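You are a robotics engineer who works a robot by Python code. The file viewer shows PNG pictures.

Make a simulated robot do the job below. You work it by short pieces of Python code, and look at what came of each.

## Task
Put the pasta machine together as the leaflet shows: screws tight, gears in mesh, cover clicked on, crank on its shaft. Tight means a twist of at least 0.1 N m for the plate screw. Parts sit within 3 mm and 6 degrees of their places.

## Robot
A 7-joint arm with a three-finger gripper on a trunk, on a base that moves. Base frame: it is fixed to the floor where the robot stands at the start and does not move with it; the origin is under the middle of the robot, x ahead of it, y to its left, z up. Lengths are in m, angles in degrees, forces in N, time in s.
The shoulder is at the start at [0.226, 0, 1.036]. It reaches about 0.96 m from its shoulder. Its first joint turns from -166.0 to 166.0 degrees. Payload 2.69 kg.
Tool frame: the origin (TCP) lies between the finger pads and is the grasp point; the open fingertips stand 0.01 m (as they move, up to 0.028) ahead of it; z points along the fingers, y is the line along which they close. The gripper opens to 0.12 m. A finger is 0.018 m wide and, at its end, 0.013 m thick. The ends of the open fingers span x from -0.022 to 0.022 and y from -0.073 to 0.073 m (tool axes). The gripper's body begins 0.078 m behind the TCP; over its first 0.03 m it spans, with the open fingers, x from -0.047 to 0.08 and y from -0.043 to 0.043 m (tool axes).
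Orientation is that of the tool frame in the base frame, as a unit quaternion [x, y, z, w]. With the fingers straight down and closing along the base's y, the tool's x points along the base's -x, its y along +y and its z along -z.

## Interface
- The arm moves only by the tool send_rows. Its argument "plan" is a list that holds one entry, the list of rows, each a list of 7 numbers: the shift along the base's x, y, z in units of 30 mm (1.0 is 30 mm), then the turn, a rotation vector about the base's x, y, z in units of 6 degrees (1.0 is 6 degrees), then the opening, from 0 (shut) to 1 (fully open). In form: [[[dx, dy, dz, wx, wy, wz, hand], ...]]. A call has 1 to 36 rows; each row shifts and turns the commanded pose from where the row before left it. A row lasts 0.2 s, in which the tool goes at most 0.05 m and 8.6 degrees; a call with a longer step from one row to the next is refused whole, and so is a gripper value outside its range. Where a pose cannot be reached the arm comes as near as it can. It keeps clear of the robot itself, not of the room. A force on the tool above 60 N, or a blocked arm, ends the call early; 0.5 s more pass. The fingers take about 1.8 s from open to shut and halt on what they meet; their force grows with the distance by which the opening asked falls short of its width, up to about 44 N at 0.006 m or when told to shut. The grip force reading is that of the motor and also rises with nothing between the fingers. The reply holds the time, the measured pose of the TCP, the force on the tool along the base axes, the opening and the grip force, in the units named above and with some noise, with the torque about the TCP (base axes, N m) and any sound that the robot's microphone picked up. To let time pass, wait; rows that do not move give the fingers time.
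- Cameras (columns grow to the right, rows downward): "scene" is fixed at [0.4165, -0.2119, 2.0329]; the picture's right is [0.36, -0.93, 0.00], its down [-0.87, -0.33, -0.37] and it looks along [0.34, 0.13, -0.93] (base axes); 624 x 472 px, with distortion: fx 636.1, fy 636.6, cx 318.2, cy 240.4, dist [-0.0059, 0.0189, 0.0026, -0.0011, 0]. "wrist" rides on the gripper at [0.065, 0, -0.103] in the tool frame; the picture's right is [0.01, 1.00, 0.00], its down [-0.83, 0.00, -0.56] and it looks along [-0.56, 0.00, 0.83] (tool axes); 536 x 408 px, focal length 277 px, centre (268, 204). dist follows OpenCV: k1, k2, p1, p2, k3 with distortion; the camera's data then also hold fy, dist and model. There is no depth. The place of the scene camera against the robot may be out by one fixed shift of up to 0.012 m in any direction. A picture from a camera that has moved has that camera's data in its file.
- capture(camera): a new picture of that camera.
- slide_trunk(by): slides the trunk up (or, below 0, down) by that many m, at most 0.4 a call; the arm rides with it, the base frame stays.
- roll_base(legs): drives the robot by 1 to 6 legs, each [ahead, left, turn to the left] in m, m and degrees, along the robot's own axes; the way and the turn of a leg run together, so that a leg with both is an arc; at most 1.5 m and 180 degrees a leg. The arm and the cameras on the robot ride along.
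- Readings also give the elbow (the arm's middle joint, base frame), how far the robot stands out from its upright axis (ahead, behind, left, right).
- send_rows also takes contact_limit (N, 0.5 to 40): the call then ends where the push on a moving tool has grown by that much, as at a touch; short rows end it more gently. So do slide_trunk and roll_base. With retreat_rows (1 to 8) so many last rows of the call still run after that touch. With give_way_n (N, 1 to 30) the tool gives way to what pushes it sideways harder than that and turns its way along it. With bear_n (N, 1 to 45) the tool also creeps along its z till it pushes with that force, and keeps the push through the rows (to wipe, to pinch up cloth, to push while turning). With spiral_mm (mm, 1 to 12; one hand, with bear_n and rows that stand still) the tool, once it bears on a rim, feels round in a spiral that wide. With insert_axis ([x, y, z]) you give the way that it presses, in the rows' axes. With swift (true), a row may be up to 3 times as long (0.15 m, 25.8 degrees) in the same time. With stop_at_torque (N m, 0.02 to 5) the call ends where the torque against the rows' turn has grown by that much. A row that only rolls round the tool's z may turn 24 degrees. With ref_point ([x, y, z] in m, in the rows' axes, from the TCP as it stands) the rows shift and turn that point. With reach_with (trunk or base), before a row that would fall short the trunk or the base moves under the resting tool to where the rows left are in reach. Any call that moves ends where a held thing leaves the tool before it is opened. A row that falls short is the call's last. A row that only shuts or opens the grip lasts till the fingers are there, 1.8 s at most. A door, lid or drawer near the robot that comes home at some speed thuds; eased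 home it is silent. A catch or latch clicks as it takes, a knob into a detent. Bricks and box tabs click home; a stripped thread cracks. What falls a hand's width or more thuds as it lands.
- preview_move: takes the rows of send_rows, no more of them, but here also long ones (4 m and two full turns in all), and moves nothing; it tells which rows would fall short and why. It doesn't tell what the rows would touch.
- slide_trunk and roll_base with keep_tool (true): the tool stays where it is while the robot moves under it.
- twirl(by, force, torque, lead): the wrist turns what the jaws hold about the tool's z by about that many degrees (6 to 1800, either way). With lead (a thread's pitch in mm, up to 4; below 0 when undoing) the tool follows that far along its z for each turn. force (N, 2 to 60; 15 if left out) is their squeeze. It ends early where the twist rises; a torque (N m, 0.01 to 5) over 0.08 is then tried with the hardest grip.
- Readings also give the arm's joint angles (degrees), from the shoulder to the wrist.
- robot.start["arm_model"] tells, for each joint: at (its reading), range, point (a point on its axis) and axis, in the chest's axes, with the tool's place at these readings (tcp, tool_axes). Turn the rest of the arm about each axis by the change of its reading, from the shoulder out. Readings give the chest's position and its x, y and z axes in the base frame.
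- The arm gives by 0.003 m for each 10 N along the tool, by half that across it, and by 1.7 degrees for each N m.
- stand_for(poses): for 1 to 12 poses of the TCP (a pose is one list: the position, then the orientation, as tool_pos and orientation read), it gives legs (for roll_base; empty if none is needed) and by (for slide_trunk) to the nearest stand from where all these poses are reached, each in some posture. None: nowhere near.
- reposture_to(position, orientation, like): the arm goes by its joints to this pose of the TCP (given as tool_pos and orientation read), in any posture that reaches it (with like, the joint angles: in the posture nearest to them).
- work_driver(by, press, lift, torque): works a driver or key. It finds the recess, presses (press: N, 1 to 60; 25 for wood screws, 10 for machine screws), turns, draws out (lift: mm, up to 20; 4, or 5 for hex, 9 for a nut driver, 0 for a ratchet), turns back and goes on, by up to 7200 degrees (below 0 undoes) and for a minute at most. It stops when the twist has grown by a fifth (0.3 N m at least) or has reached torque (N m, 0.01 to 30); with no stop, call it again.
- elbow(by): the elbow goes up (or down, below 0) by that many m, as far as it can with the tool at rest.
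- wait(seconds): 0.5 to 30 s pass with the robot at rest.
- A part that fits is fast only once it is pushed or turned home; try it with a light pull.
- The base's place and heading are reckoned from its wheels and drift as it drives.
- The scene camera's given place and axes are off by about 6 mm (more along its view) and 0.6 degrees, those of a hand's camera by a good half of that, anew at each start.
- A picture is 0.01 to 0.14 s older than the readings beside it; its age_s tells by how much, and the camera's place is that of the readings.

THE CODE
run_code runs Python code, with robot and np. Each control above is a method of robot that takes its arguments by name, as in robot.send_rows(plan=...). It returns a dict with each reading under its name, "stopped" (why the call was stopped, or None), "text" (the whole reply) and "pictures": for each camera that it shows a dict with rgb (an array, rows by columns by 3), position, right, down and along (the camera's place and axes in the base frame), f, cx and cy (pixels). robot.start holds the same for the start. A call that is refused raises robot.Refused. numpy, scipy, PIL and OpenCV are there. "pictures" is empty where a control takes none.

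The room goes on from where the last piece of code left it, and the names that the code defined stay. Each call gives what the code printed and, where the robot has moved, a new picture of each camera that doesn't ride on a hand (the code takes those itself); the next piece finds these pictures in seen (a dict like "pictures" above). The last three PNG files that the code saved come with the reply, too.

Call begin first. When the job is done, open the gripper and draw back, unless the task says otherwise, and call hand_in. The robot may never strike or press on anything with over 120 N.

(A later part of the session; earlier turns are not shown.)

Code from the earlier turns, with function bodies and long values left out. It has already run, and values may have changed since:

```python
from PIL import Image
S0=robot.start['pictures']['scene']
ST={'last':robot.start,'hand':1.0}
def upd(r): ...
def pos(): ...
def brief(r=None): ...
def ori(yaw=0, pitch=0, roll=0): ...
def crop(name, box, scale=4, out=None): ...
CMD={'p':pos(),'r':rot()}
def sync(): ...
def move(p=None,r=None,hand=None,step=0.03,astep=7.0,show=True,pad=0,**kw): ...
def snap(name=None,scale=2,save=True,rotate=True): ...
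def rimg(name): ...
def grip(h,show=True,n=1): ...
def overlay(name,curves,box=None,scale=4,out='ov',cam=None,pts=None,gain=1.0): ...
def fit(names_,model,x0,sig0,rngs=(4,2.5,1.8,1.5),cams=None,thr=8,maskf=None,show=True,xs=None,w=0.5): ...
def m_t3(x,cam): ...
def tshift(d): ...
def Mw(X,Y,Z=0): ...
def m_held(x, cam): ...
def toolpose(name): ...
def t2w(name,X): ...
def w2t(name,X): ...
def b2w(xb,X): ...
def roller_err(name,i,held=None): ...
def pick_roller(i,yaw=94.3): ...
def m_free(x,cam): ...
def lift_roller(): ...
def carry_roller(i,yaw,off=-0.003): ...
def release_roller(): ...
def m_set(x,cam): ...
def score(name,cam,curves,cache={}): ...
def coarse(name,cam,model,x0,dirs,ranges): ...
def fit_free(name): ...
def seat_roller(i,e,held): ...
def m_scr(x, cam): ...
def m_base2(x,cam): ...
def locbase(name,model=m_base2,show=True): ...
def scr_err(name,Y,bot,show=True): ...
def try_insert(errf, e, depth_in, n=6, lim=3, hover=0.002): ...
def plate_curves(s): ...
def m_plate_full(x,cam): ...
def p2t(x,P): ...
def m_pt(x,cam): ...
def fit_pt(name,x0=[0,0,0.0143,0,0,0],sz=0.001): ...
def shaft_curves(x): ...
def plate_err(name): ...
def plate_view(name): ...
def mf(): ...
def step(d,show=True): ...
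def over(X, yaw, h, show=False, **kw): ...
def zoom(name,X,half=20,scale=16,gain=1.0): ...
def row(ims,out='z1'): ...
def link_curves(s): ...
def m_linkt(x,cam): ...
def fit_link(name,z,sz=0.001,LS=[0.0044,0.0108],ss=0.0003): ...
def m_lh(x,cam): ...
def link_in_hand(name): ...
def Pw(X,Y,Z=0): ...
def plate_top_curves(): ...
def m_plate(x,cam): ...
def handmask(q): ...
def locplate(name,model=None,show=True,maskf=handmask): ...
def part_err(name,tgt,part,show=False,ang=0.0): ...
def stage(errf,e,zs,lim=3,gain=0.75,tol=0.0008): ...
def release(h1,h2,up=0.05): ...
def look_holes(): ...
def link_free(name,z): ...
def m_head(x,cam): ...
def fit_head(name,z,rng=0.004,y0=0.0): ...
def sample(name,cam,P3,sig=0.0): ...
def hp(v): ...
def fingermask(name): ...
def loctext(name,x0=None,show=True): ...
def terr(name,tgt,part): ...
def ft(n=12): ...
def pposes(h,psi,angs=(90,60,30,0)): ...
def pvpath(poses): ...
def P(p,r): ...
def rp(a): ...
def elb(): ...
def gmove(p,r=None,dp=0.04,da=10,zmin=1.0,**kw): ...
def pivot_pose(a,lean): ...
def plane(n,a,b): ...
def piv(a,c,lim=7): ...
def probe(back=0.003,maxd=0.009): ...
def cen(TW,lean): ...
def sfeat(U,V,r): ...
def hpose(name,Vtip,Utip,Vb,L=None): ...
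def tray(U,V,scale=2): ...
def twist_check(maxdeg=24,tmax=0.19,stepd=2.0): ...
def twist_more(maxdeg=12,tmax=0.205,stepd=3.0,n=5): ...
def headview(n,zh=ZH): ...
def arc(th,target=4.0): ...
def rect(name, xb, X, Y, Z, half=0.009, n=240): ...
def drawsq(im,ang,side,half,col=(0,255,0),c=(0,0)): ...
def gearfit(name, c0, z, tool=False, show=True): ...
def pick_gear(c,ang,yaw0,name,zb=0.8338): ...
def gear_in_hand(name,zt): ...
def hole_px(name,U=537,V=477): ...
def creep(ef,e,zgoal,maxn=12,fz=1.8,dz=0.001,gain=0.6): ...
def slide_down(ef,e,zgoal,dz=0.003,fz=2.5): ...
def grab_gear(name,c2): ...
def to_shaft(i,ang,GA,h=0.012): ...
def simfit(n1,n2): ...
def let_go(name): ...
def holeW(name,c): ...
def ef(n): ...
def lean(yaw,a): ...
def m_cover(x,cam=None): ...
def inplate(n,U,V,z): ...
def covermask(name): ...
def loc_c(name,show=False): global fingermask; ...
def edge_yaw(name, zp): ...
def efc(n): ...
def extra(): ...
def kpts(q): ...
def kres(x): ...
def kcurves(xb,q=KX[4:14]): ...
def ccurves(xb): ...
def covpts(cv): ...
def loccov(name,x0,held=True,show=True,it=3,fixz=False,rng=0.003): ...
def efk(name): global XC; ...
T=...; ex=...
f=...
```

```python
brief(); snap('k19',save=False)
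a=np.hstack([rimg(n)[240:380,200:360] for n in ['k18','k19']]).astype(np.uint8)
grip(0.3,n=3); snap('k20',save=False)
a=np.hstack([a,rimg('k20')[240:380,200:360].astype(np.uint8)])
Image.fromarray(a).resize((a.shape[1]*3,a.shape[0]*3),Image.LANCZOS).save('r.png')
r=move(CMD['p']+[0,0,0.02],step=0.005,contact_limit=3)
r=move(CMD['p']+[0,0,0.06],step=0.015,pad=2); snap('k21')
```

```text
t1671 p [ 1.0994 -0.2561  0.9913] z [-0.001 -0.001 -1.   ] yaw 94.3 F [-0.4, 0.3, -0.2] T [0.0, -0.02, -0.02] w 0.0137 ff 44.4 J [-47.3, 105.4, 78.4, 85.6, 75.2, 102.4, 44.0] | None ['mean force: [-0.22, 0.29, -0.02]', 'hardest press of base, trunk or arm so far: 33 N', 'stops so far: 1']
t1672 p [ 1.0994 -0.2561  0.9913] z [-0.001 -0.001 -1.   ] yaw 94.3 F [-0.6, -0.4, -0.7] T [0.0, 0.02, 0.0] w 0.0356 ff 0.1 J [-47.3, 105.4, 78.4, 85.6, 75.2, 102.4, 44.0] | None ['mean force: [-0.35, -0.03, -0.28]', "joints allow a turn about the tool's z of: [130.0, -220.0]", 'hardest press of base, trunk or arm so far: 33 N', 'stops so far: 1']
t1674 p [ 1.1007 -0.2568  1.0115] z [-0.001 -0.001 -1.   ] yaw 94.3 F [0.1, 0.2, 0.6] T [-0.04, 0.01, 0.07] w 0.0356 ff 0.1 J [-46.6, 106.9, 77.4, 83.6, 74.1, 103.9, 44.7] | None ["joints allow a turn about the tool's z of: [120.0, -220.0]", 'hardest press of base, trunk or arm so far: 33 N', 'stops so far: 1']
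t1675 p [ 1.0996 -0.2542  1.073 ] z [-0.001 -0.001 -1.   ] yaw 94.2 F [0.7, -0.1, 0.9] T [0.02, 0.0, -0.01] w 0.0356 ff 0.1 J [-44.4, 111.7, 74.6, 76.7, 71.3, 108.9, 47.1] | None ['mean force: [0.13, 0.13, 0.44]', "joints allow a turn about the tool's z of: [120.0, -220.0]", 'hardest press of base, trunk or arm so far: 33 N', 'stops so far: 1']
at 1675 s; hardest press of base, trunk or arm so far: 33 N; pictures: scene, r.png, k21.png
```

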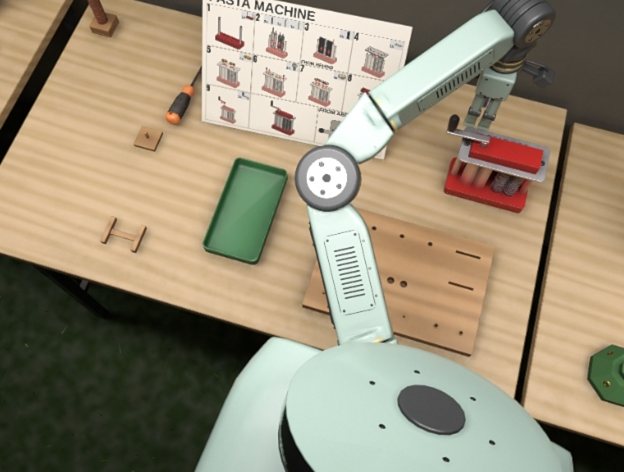

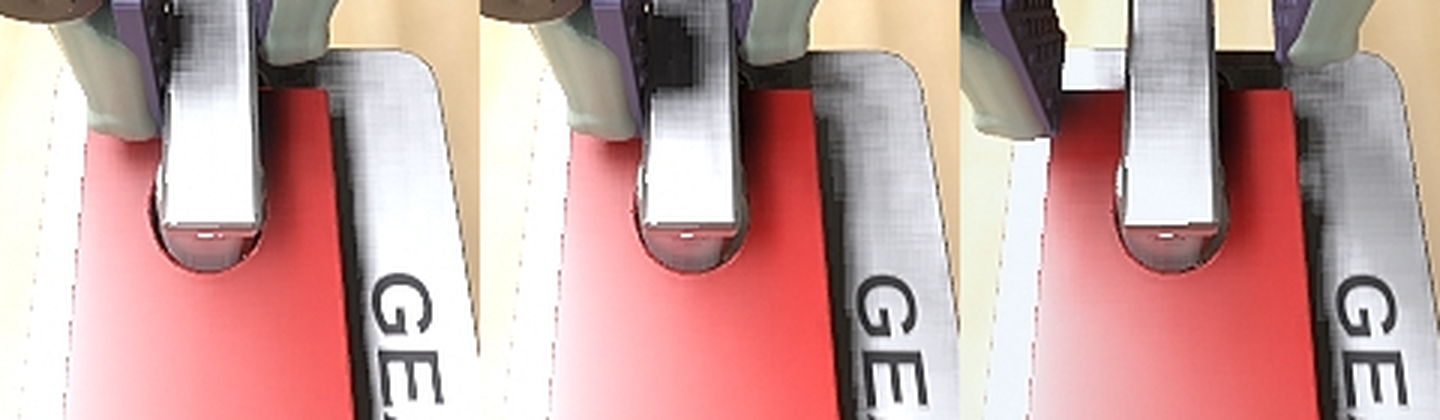

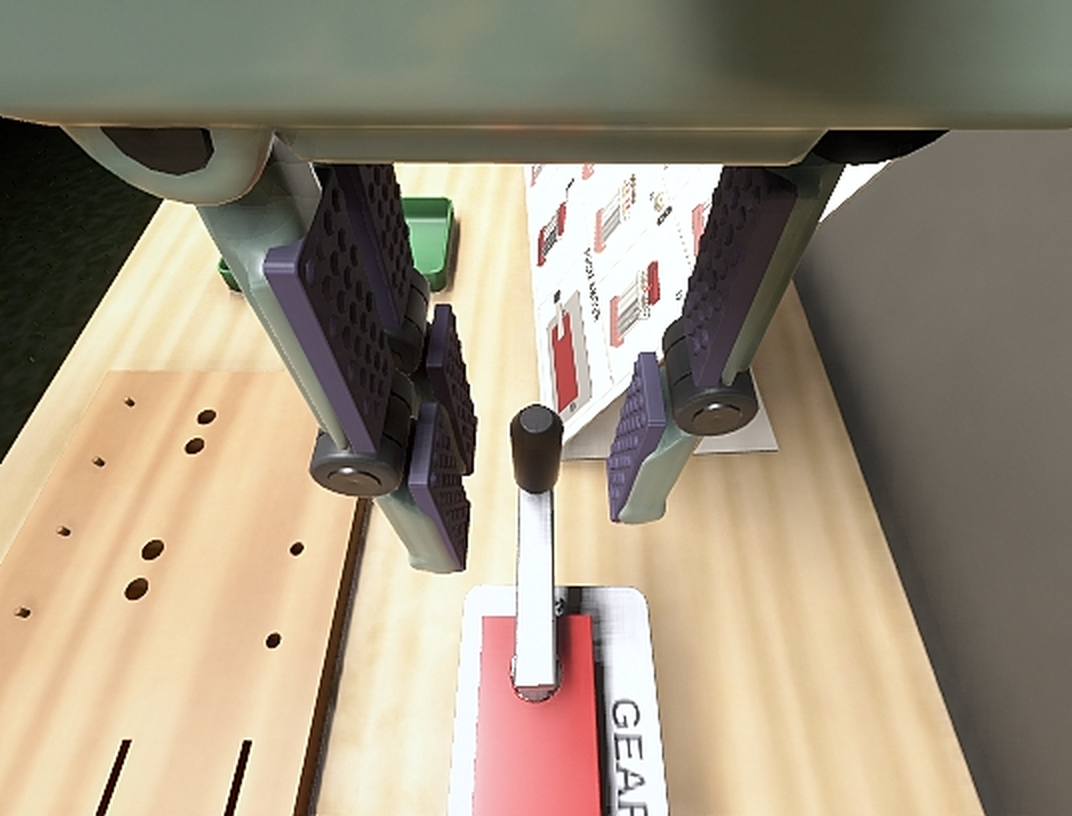

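```python
grip(0.9)
gmove([1.04,-0.27,1.12],ori(94.3,0))
gmove([1.00,-0.28,1.10],ori(4.3,0),da=20)
gmove([1.03,-0.285,1.01],ori(4.3,0)); move(pad=2,show=False); snap('f1')
x=loccov('f1',np.r_[1.105,-0.332,0.929,0.078],held=False,fixz=True,rng=0.005)
```

```text
t1676 p [ 1.0995 -0.2543  1.0729] z [-0.001 -0.001 -1.   ] yaw 94.2 F [0.1, 0.8, 0.4] T [0.0, -0.02, 0.01] w 0.1079 ff 0.0 J [-44.4, 111.7, 74.7, 76.8, 71.3, 108.9, 47.1] | None ['mean force: [-0.19, 0.19, 0.26]', "joints allow a turn about the tool's z of: [120.0, -220.0]", 'hardest press of base, trunk or arm so far: 33 N', 'stops so far: 1']
t1678 p [ 1.0389 -0.2699  1.119 ] z [ 0.001  0.001 -1.   ] yaw 94.2 F [-0.6, 0.2, 0.5] T [-0.01, 0.03, -0.03] w 0.1079 ff 0.0 J [-49.6, 115.6, 67.9, 85.2, 64.5, 111.9, 39.9] | None ["joints allow a turn about the tool's z of: [130.0, -210.0]", 'hardest press of base, trunk or arm so far: 33 N', 'stops so far: 1']
elbow [ 0.7881 -0.0561  1.2088]
t1683 p [ 0.9991 -0.2798  1.1021] z [-0.004 -0.    -1.   ] yaw 4.0 F [-0.1, 0.6, 0.0] T [0.01, -0.02, -0.01] w 0.1079 ff 0.1 J [-53.2, 113.0, 64.1, 95.3, 62.6, 111.5, 123.0] | None ["joints allow a turn about the tool's z of: [50.0, -300.0]", 'hardest press of base, trunk or arm so far: 33 N', 'stops so far: 1']
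elbow [ 0.7759 -0.0352  1.1937]
t1686 p [ 1.0269 -0.2848  1.0123] z [-0.006 -0.002 -1.   ] yaw 4.4 F [0.1, 0.2, 0.0] T [0.01, 0.0, 0.03] w 0.1085 ff 0.1 J [-51.8, 106.0, 71.8, 99.4, 70.4, 104.7, 122.8] | None ["joints allow a turn about the tool's z of: [50.0, -300.0]", 'hardest press of base, trunk or arm so far: 33 N', 'stops so far: 1']
elbow [ 0.7937 -0.0249  1.1463]
f1 [1106.1 -333.   929.    83.9] n [39, 2, 13, 20] mean res px [0.03, -0.01, 0.03, -0.15] rms 0.19
at 1687 s; hardest press of base, trunk or arm so far: 33 N; pictures: scene, f1.png
```

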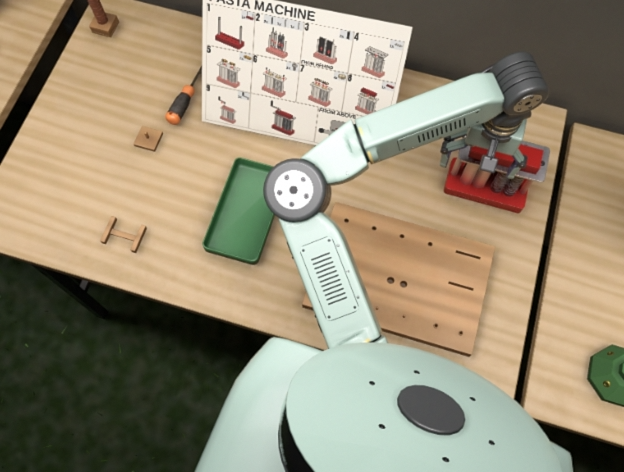

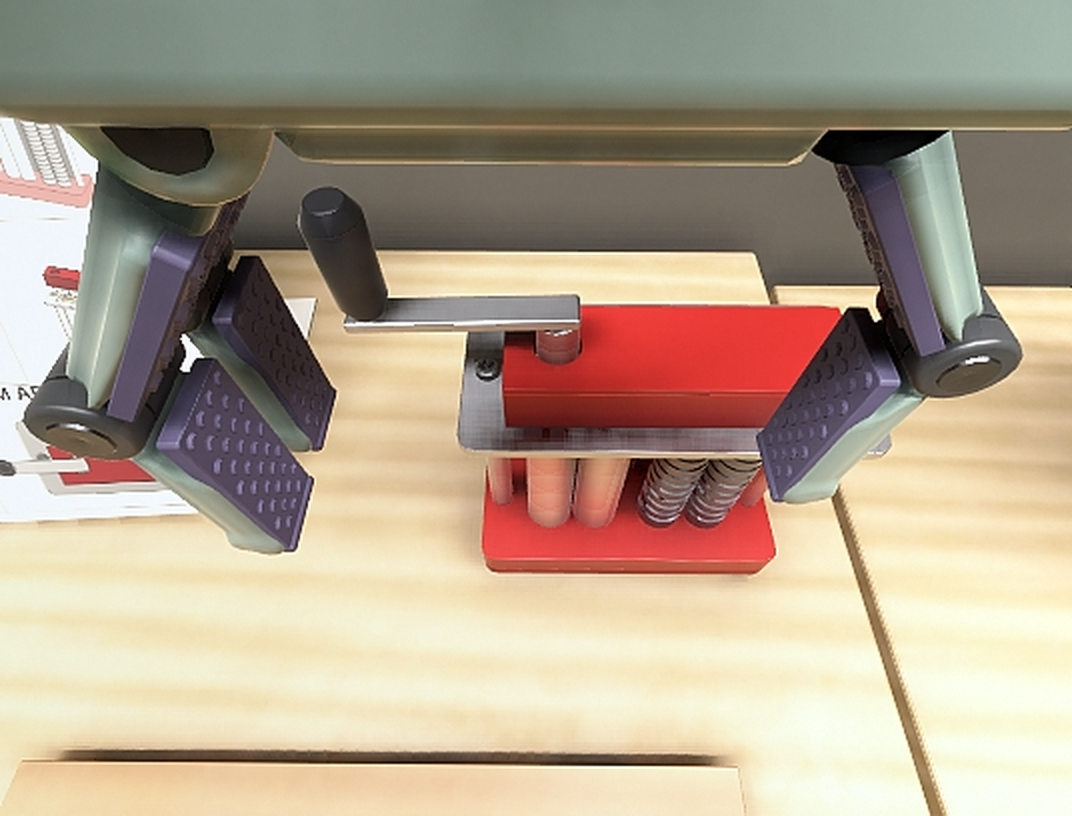

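```python
def ideal(x): return kcurves(np.r_[b2w(x,[0,0.047,0.017]),x[3]+np.pi])[:3]+ccurves(x)[:1]
A=overlay('f1',ideal(x),box=(135,80,335,230),scale=5,out=None)
x2=loccov('k21',np.r_[1.105,-0.332,0.929,0.078],held=False,fixz=True)
B=overlay('k21',ideal(x2),box=(220,190,320,378),scale=4,out=None)
Image.fromarray(np.hstack([A[:750],B[:750]])).save('ov.png')
gmove([0.97,-0.33,1.01],ori(4.3,0)); gmove([0.96,-0.335,0.93],ori(4.3,0)); move(pad=2,show=False); snap('f2')
```

```text
k21 [1105.1 -331.6  929.    83.3] n [29, 8, 18, 28] mean res px [-0.03, -0.15, 0.02, -0.11] rms 0.31
t1688 p [ 0.9673 -0.3329  1.0133] z [-0.002  0.002 -1.   ] yaw 4.2 F [-0.4, -0.9, 0.2] T [0.01, 0.01, -0.01] w 0.1077 ff 0.1 J [-52.3, 108.1, 69.2, 110.6, 65.2, 102.1, 111.3] | None ["joints allow a turn about the tool's z of: [60.0, -290.0]", 'hardest press of base, trunk or arm so far: 33 N', 'stops so far: 1']
elbow [ 0.7899 -0.0307  1.1618]
t1690 p [ 0.9591 -0.3351  0.9333] z [-0.004 -0.    -1.   ] yaw 4.1 F [-0.2, 0.5, -0.4] T [-0.02, 0.0, 0.01] w 0.1076 ff 0.2 J [-53.2, 102.5, 76.3, 118.3, 72.3, 95.9, 108.1] | None ["joints allow a turn about the tool's z of: [60.0, -290.0]", 'hardest press of base, trunk or arm so far: 33 N', 'stops so far: 1']
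elbow [ 0.7924 -0.0181  1.1224]
at 1691 s; hardest press of base, trunk or arm so far: 33 N; pictures: scene, ov.png, f2.png
```

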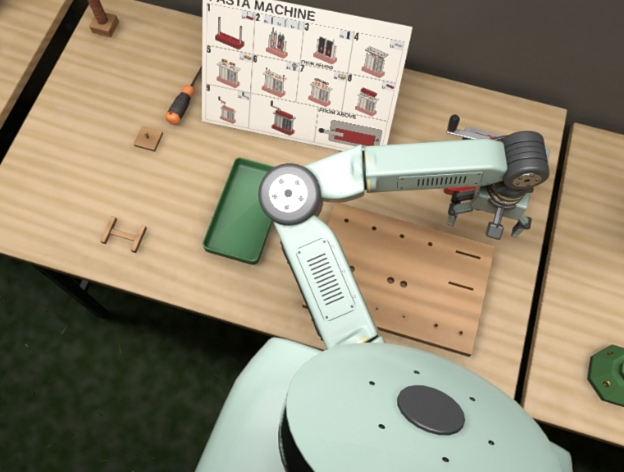

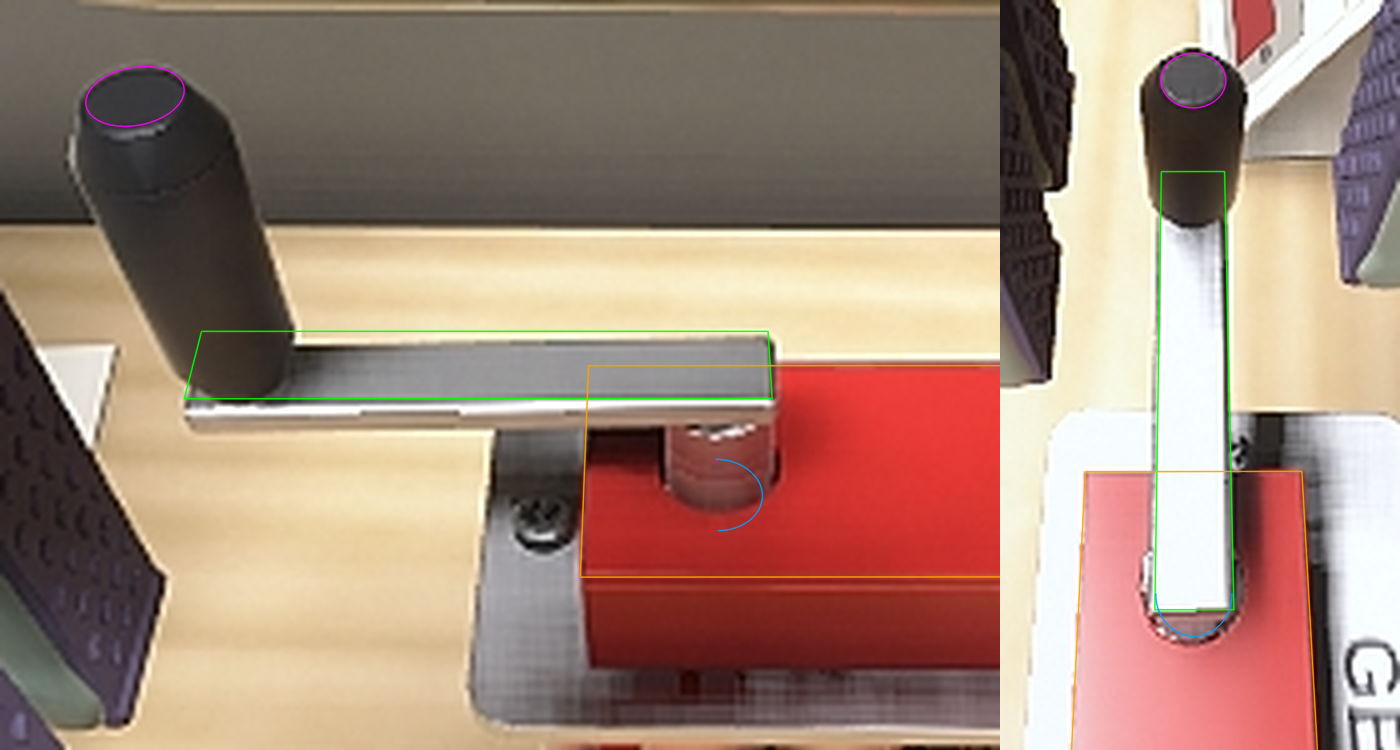

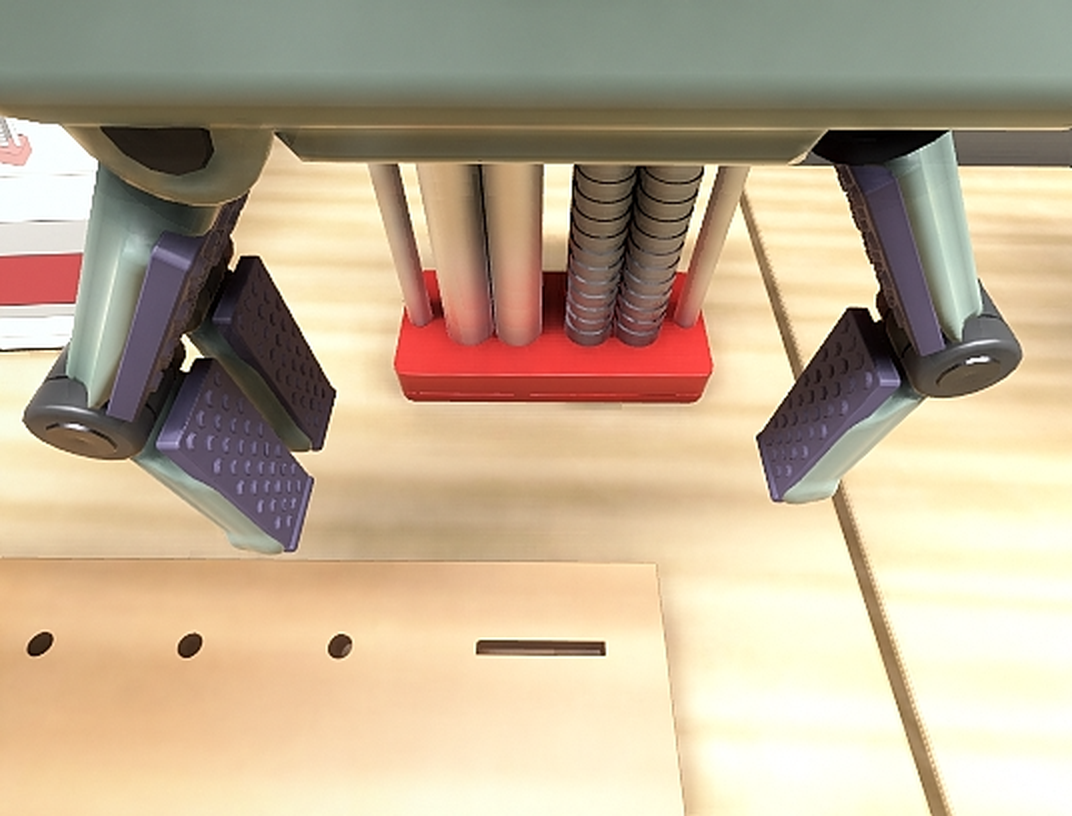

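```python
gmove([0.94,-0.33,1.06],ori(4.3,0))
gmove([0.98,-0.10,1.08],ori(4.3,0)); gmove([1.0,0.0,1.03],ori(4.3,0)); move(pad=2,show=False); snap('f3')
gmove([0.88,-0.10,1.15],ori(4.3,0)); grip(1.0)
r=upd(robot.roll_base(legs=[[-0.15,0,0]])); sync(); print(r['text'])
sc=robot.capture(camera='scene')['pictures']['scene']['rgb']
s0=S0['rgb'] if isinstance(S0,dict) else np.array(S0)
Image.fromarray(np.hstack([s0,sc])).save('cmp.png')
```

```text
t1694 p [ 0.9379 -0.3321  1.0629] z [-0.004 -0.002 -1.   ] yaw 4.1 F [-0.3, -0.1, -0.3] T [0.01, 0.02, 0.0] w 0.108 ff 0.1 J [-54.1, 111.4, 62.7, 110.9, 59.0, 105.7, 109.1] | None ["joints allow a turn about the tool's z of: [60.0, -290.0]", 'hardest press of base, trunk or arm so far: 33 N', 'stops so far: 1']
elbow [ 0.7753 -0.028   1.1849]
t1700 p [ 0.9797 -0.0991  1.081 ] z [-0.006 -0.    -1.   ] yaw 4.2 F [0.8, -0.4, -1.0] T [0.01, 0.01, -0.03] w 0.1079 ff 0.1 J [-74.5, 109.7, 65.2, 94.8, 66.4, 111.6, 146.3] | None ["joints allow a turn about the tool's z of: [20.0, -40.0]", 'hardest press of base, trunk or arm so far: 33 N', 'stops so far: 1']
elbow [0.6779 0.037  1.1727]
t1702 p [1.     0.0021 1.0332] z [-0.006 -0.002 -1.   ] yaw 4.2 F [-0.2, 1.0, -0.5] T [0.0, -0.04, 0.03] w 0.1079 ff 0.1 J [-77.9, 106.9, 73.2, 86.2, 73.2, 107.5, 162.2] | None ["joints allow a turn about the tool's z of: [10.0, -80.0]", 'hardest press of base, trunk or arm so far: 33 N', 'stops so far: 1']
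elbow [0.6611 0.0485 1.1541]
NOT MOVED would fall short: row 4 (row 4: the arm would meet the robot's body; short by 0.034 m and 0.0 degrees; another posture of the arm reaches the last pose; with reach_with the robot looks for a place from which the rows are in reach)
t1703 p [0.9997 0.002  1.0334] z [-0.004 -0.    -1.   ] yaw 4.2 F [-0.2, -0.2, -0.3] T [0.01, 0.02, 0.0] w 0.1198 ff 0.0 J [-77.9, 107.0, 73.2, 86.3, 73.3, 107.4, 162.1] | None ['mean force: [0.07, 0.02, 0.2]', "joints allow a turn about the tool's z of: [10.0, -80.0]", 'hardest press of base, trunk or arm so far: 33 N', 'stops so far: 1']
time_s: 1704.7
tool_pos: [0.8464, 0.0052, 1.0335]
orientation: [-0.041, 0.999, -0.001, -0.001]
force: [-0.7, 1.3, 0.3]
torque: [-0.01, 0.01, -0.03]
grip_width: 0.1198
finger_force: 0.1
joint angles: [-77.9, 107.0, 73.2, 86.3, 73.3, 107.4, 162.1]
elbow: [0.5107, 0.0506, 1.1521]
trunk travel left (down, up): [-0.615, -0.002]
robot x, y, heading: [0.1801, -0.2757, 0.2]
stands out: [0.717, 0.306, 0.393, 0.306]
chest position: [0.3055, -0.2765, 1.038]
chest axes: [[1.0, 0.0029, 0.0004], [-0.0029, 1.0, 0.0001], [-0.0004, -0.0001, 1.0]]
hardest press of base, trunk or arm so far: 33 N
stops so far: 1
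at 1705 s; hardest press of base, trunk or arm so far: 33 N; pictures: scene, f3.png, cmp.png
```

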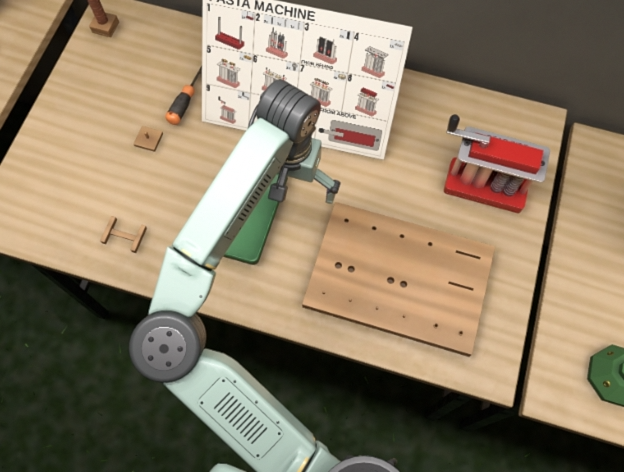

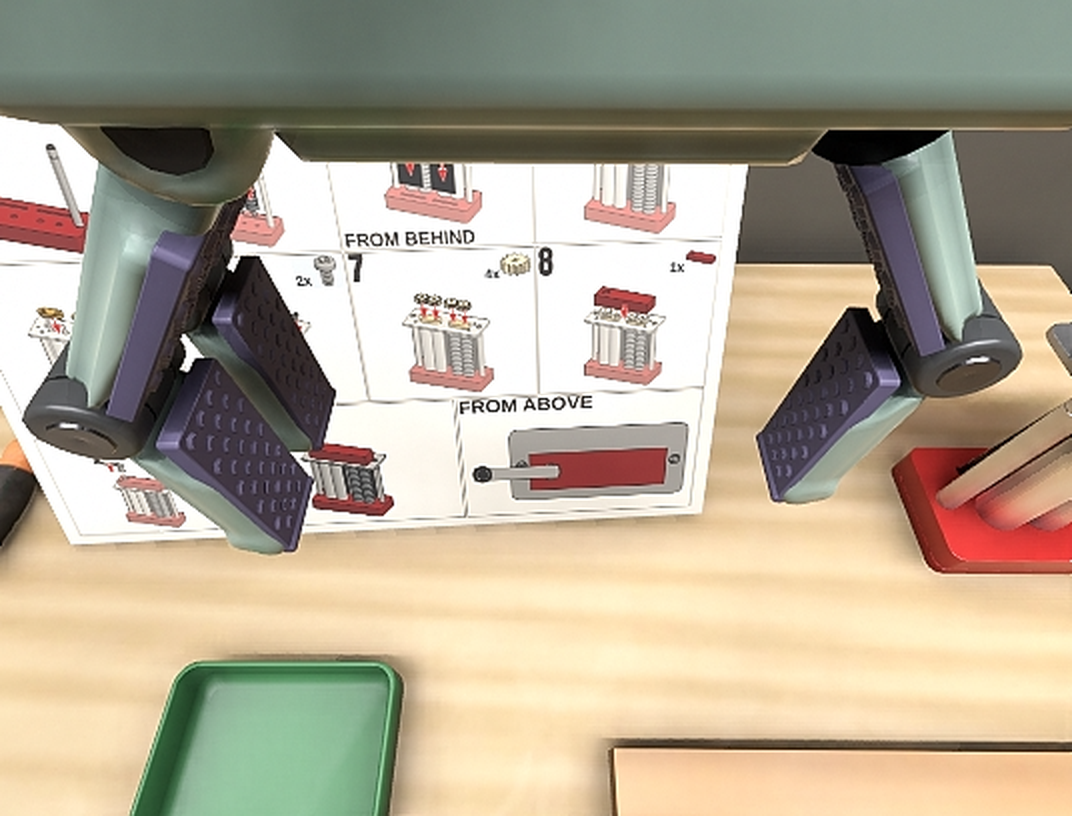

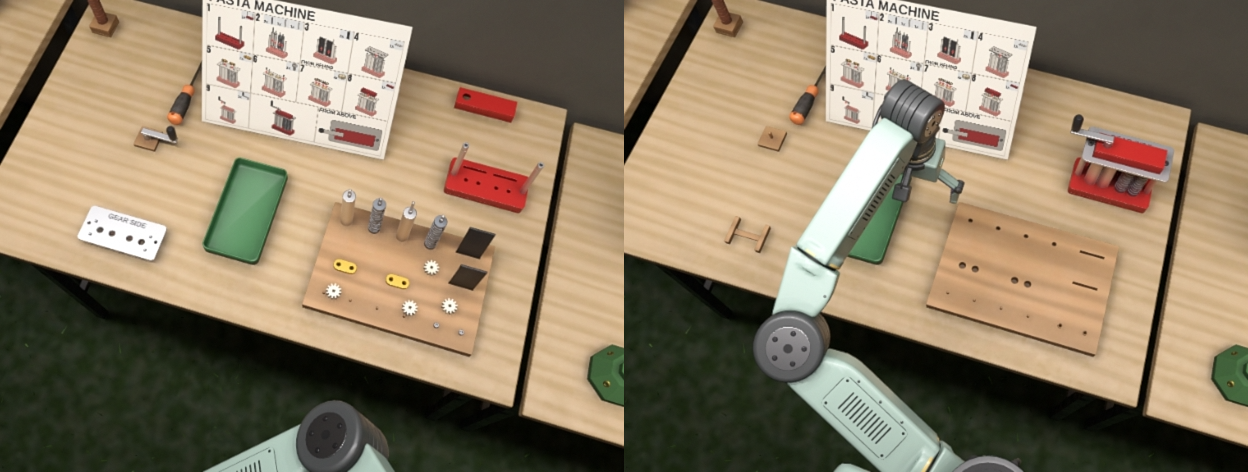

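Request:
hand_in()

```text
Handed in.
```

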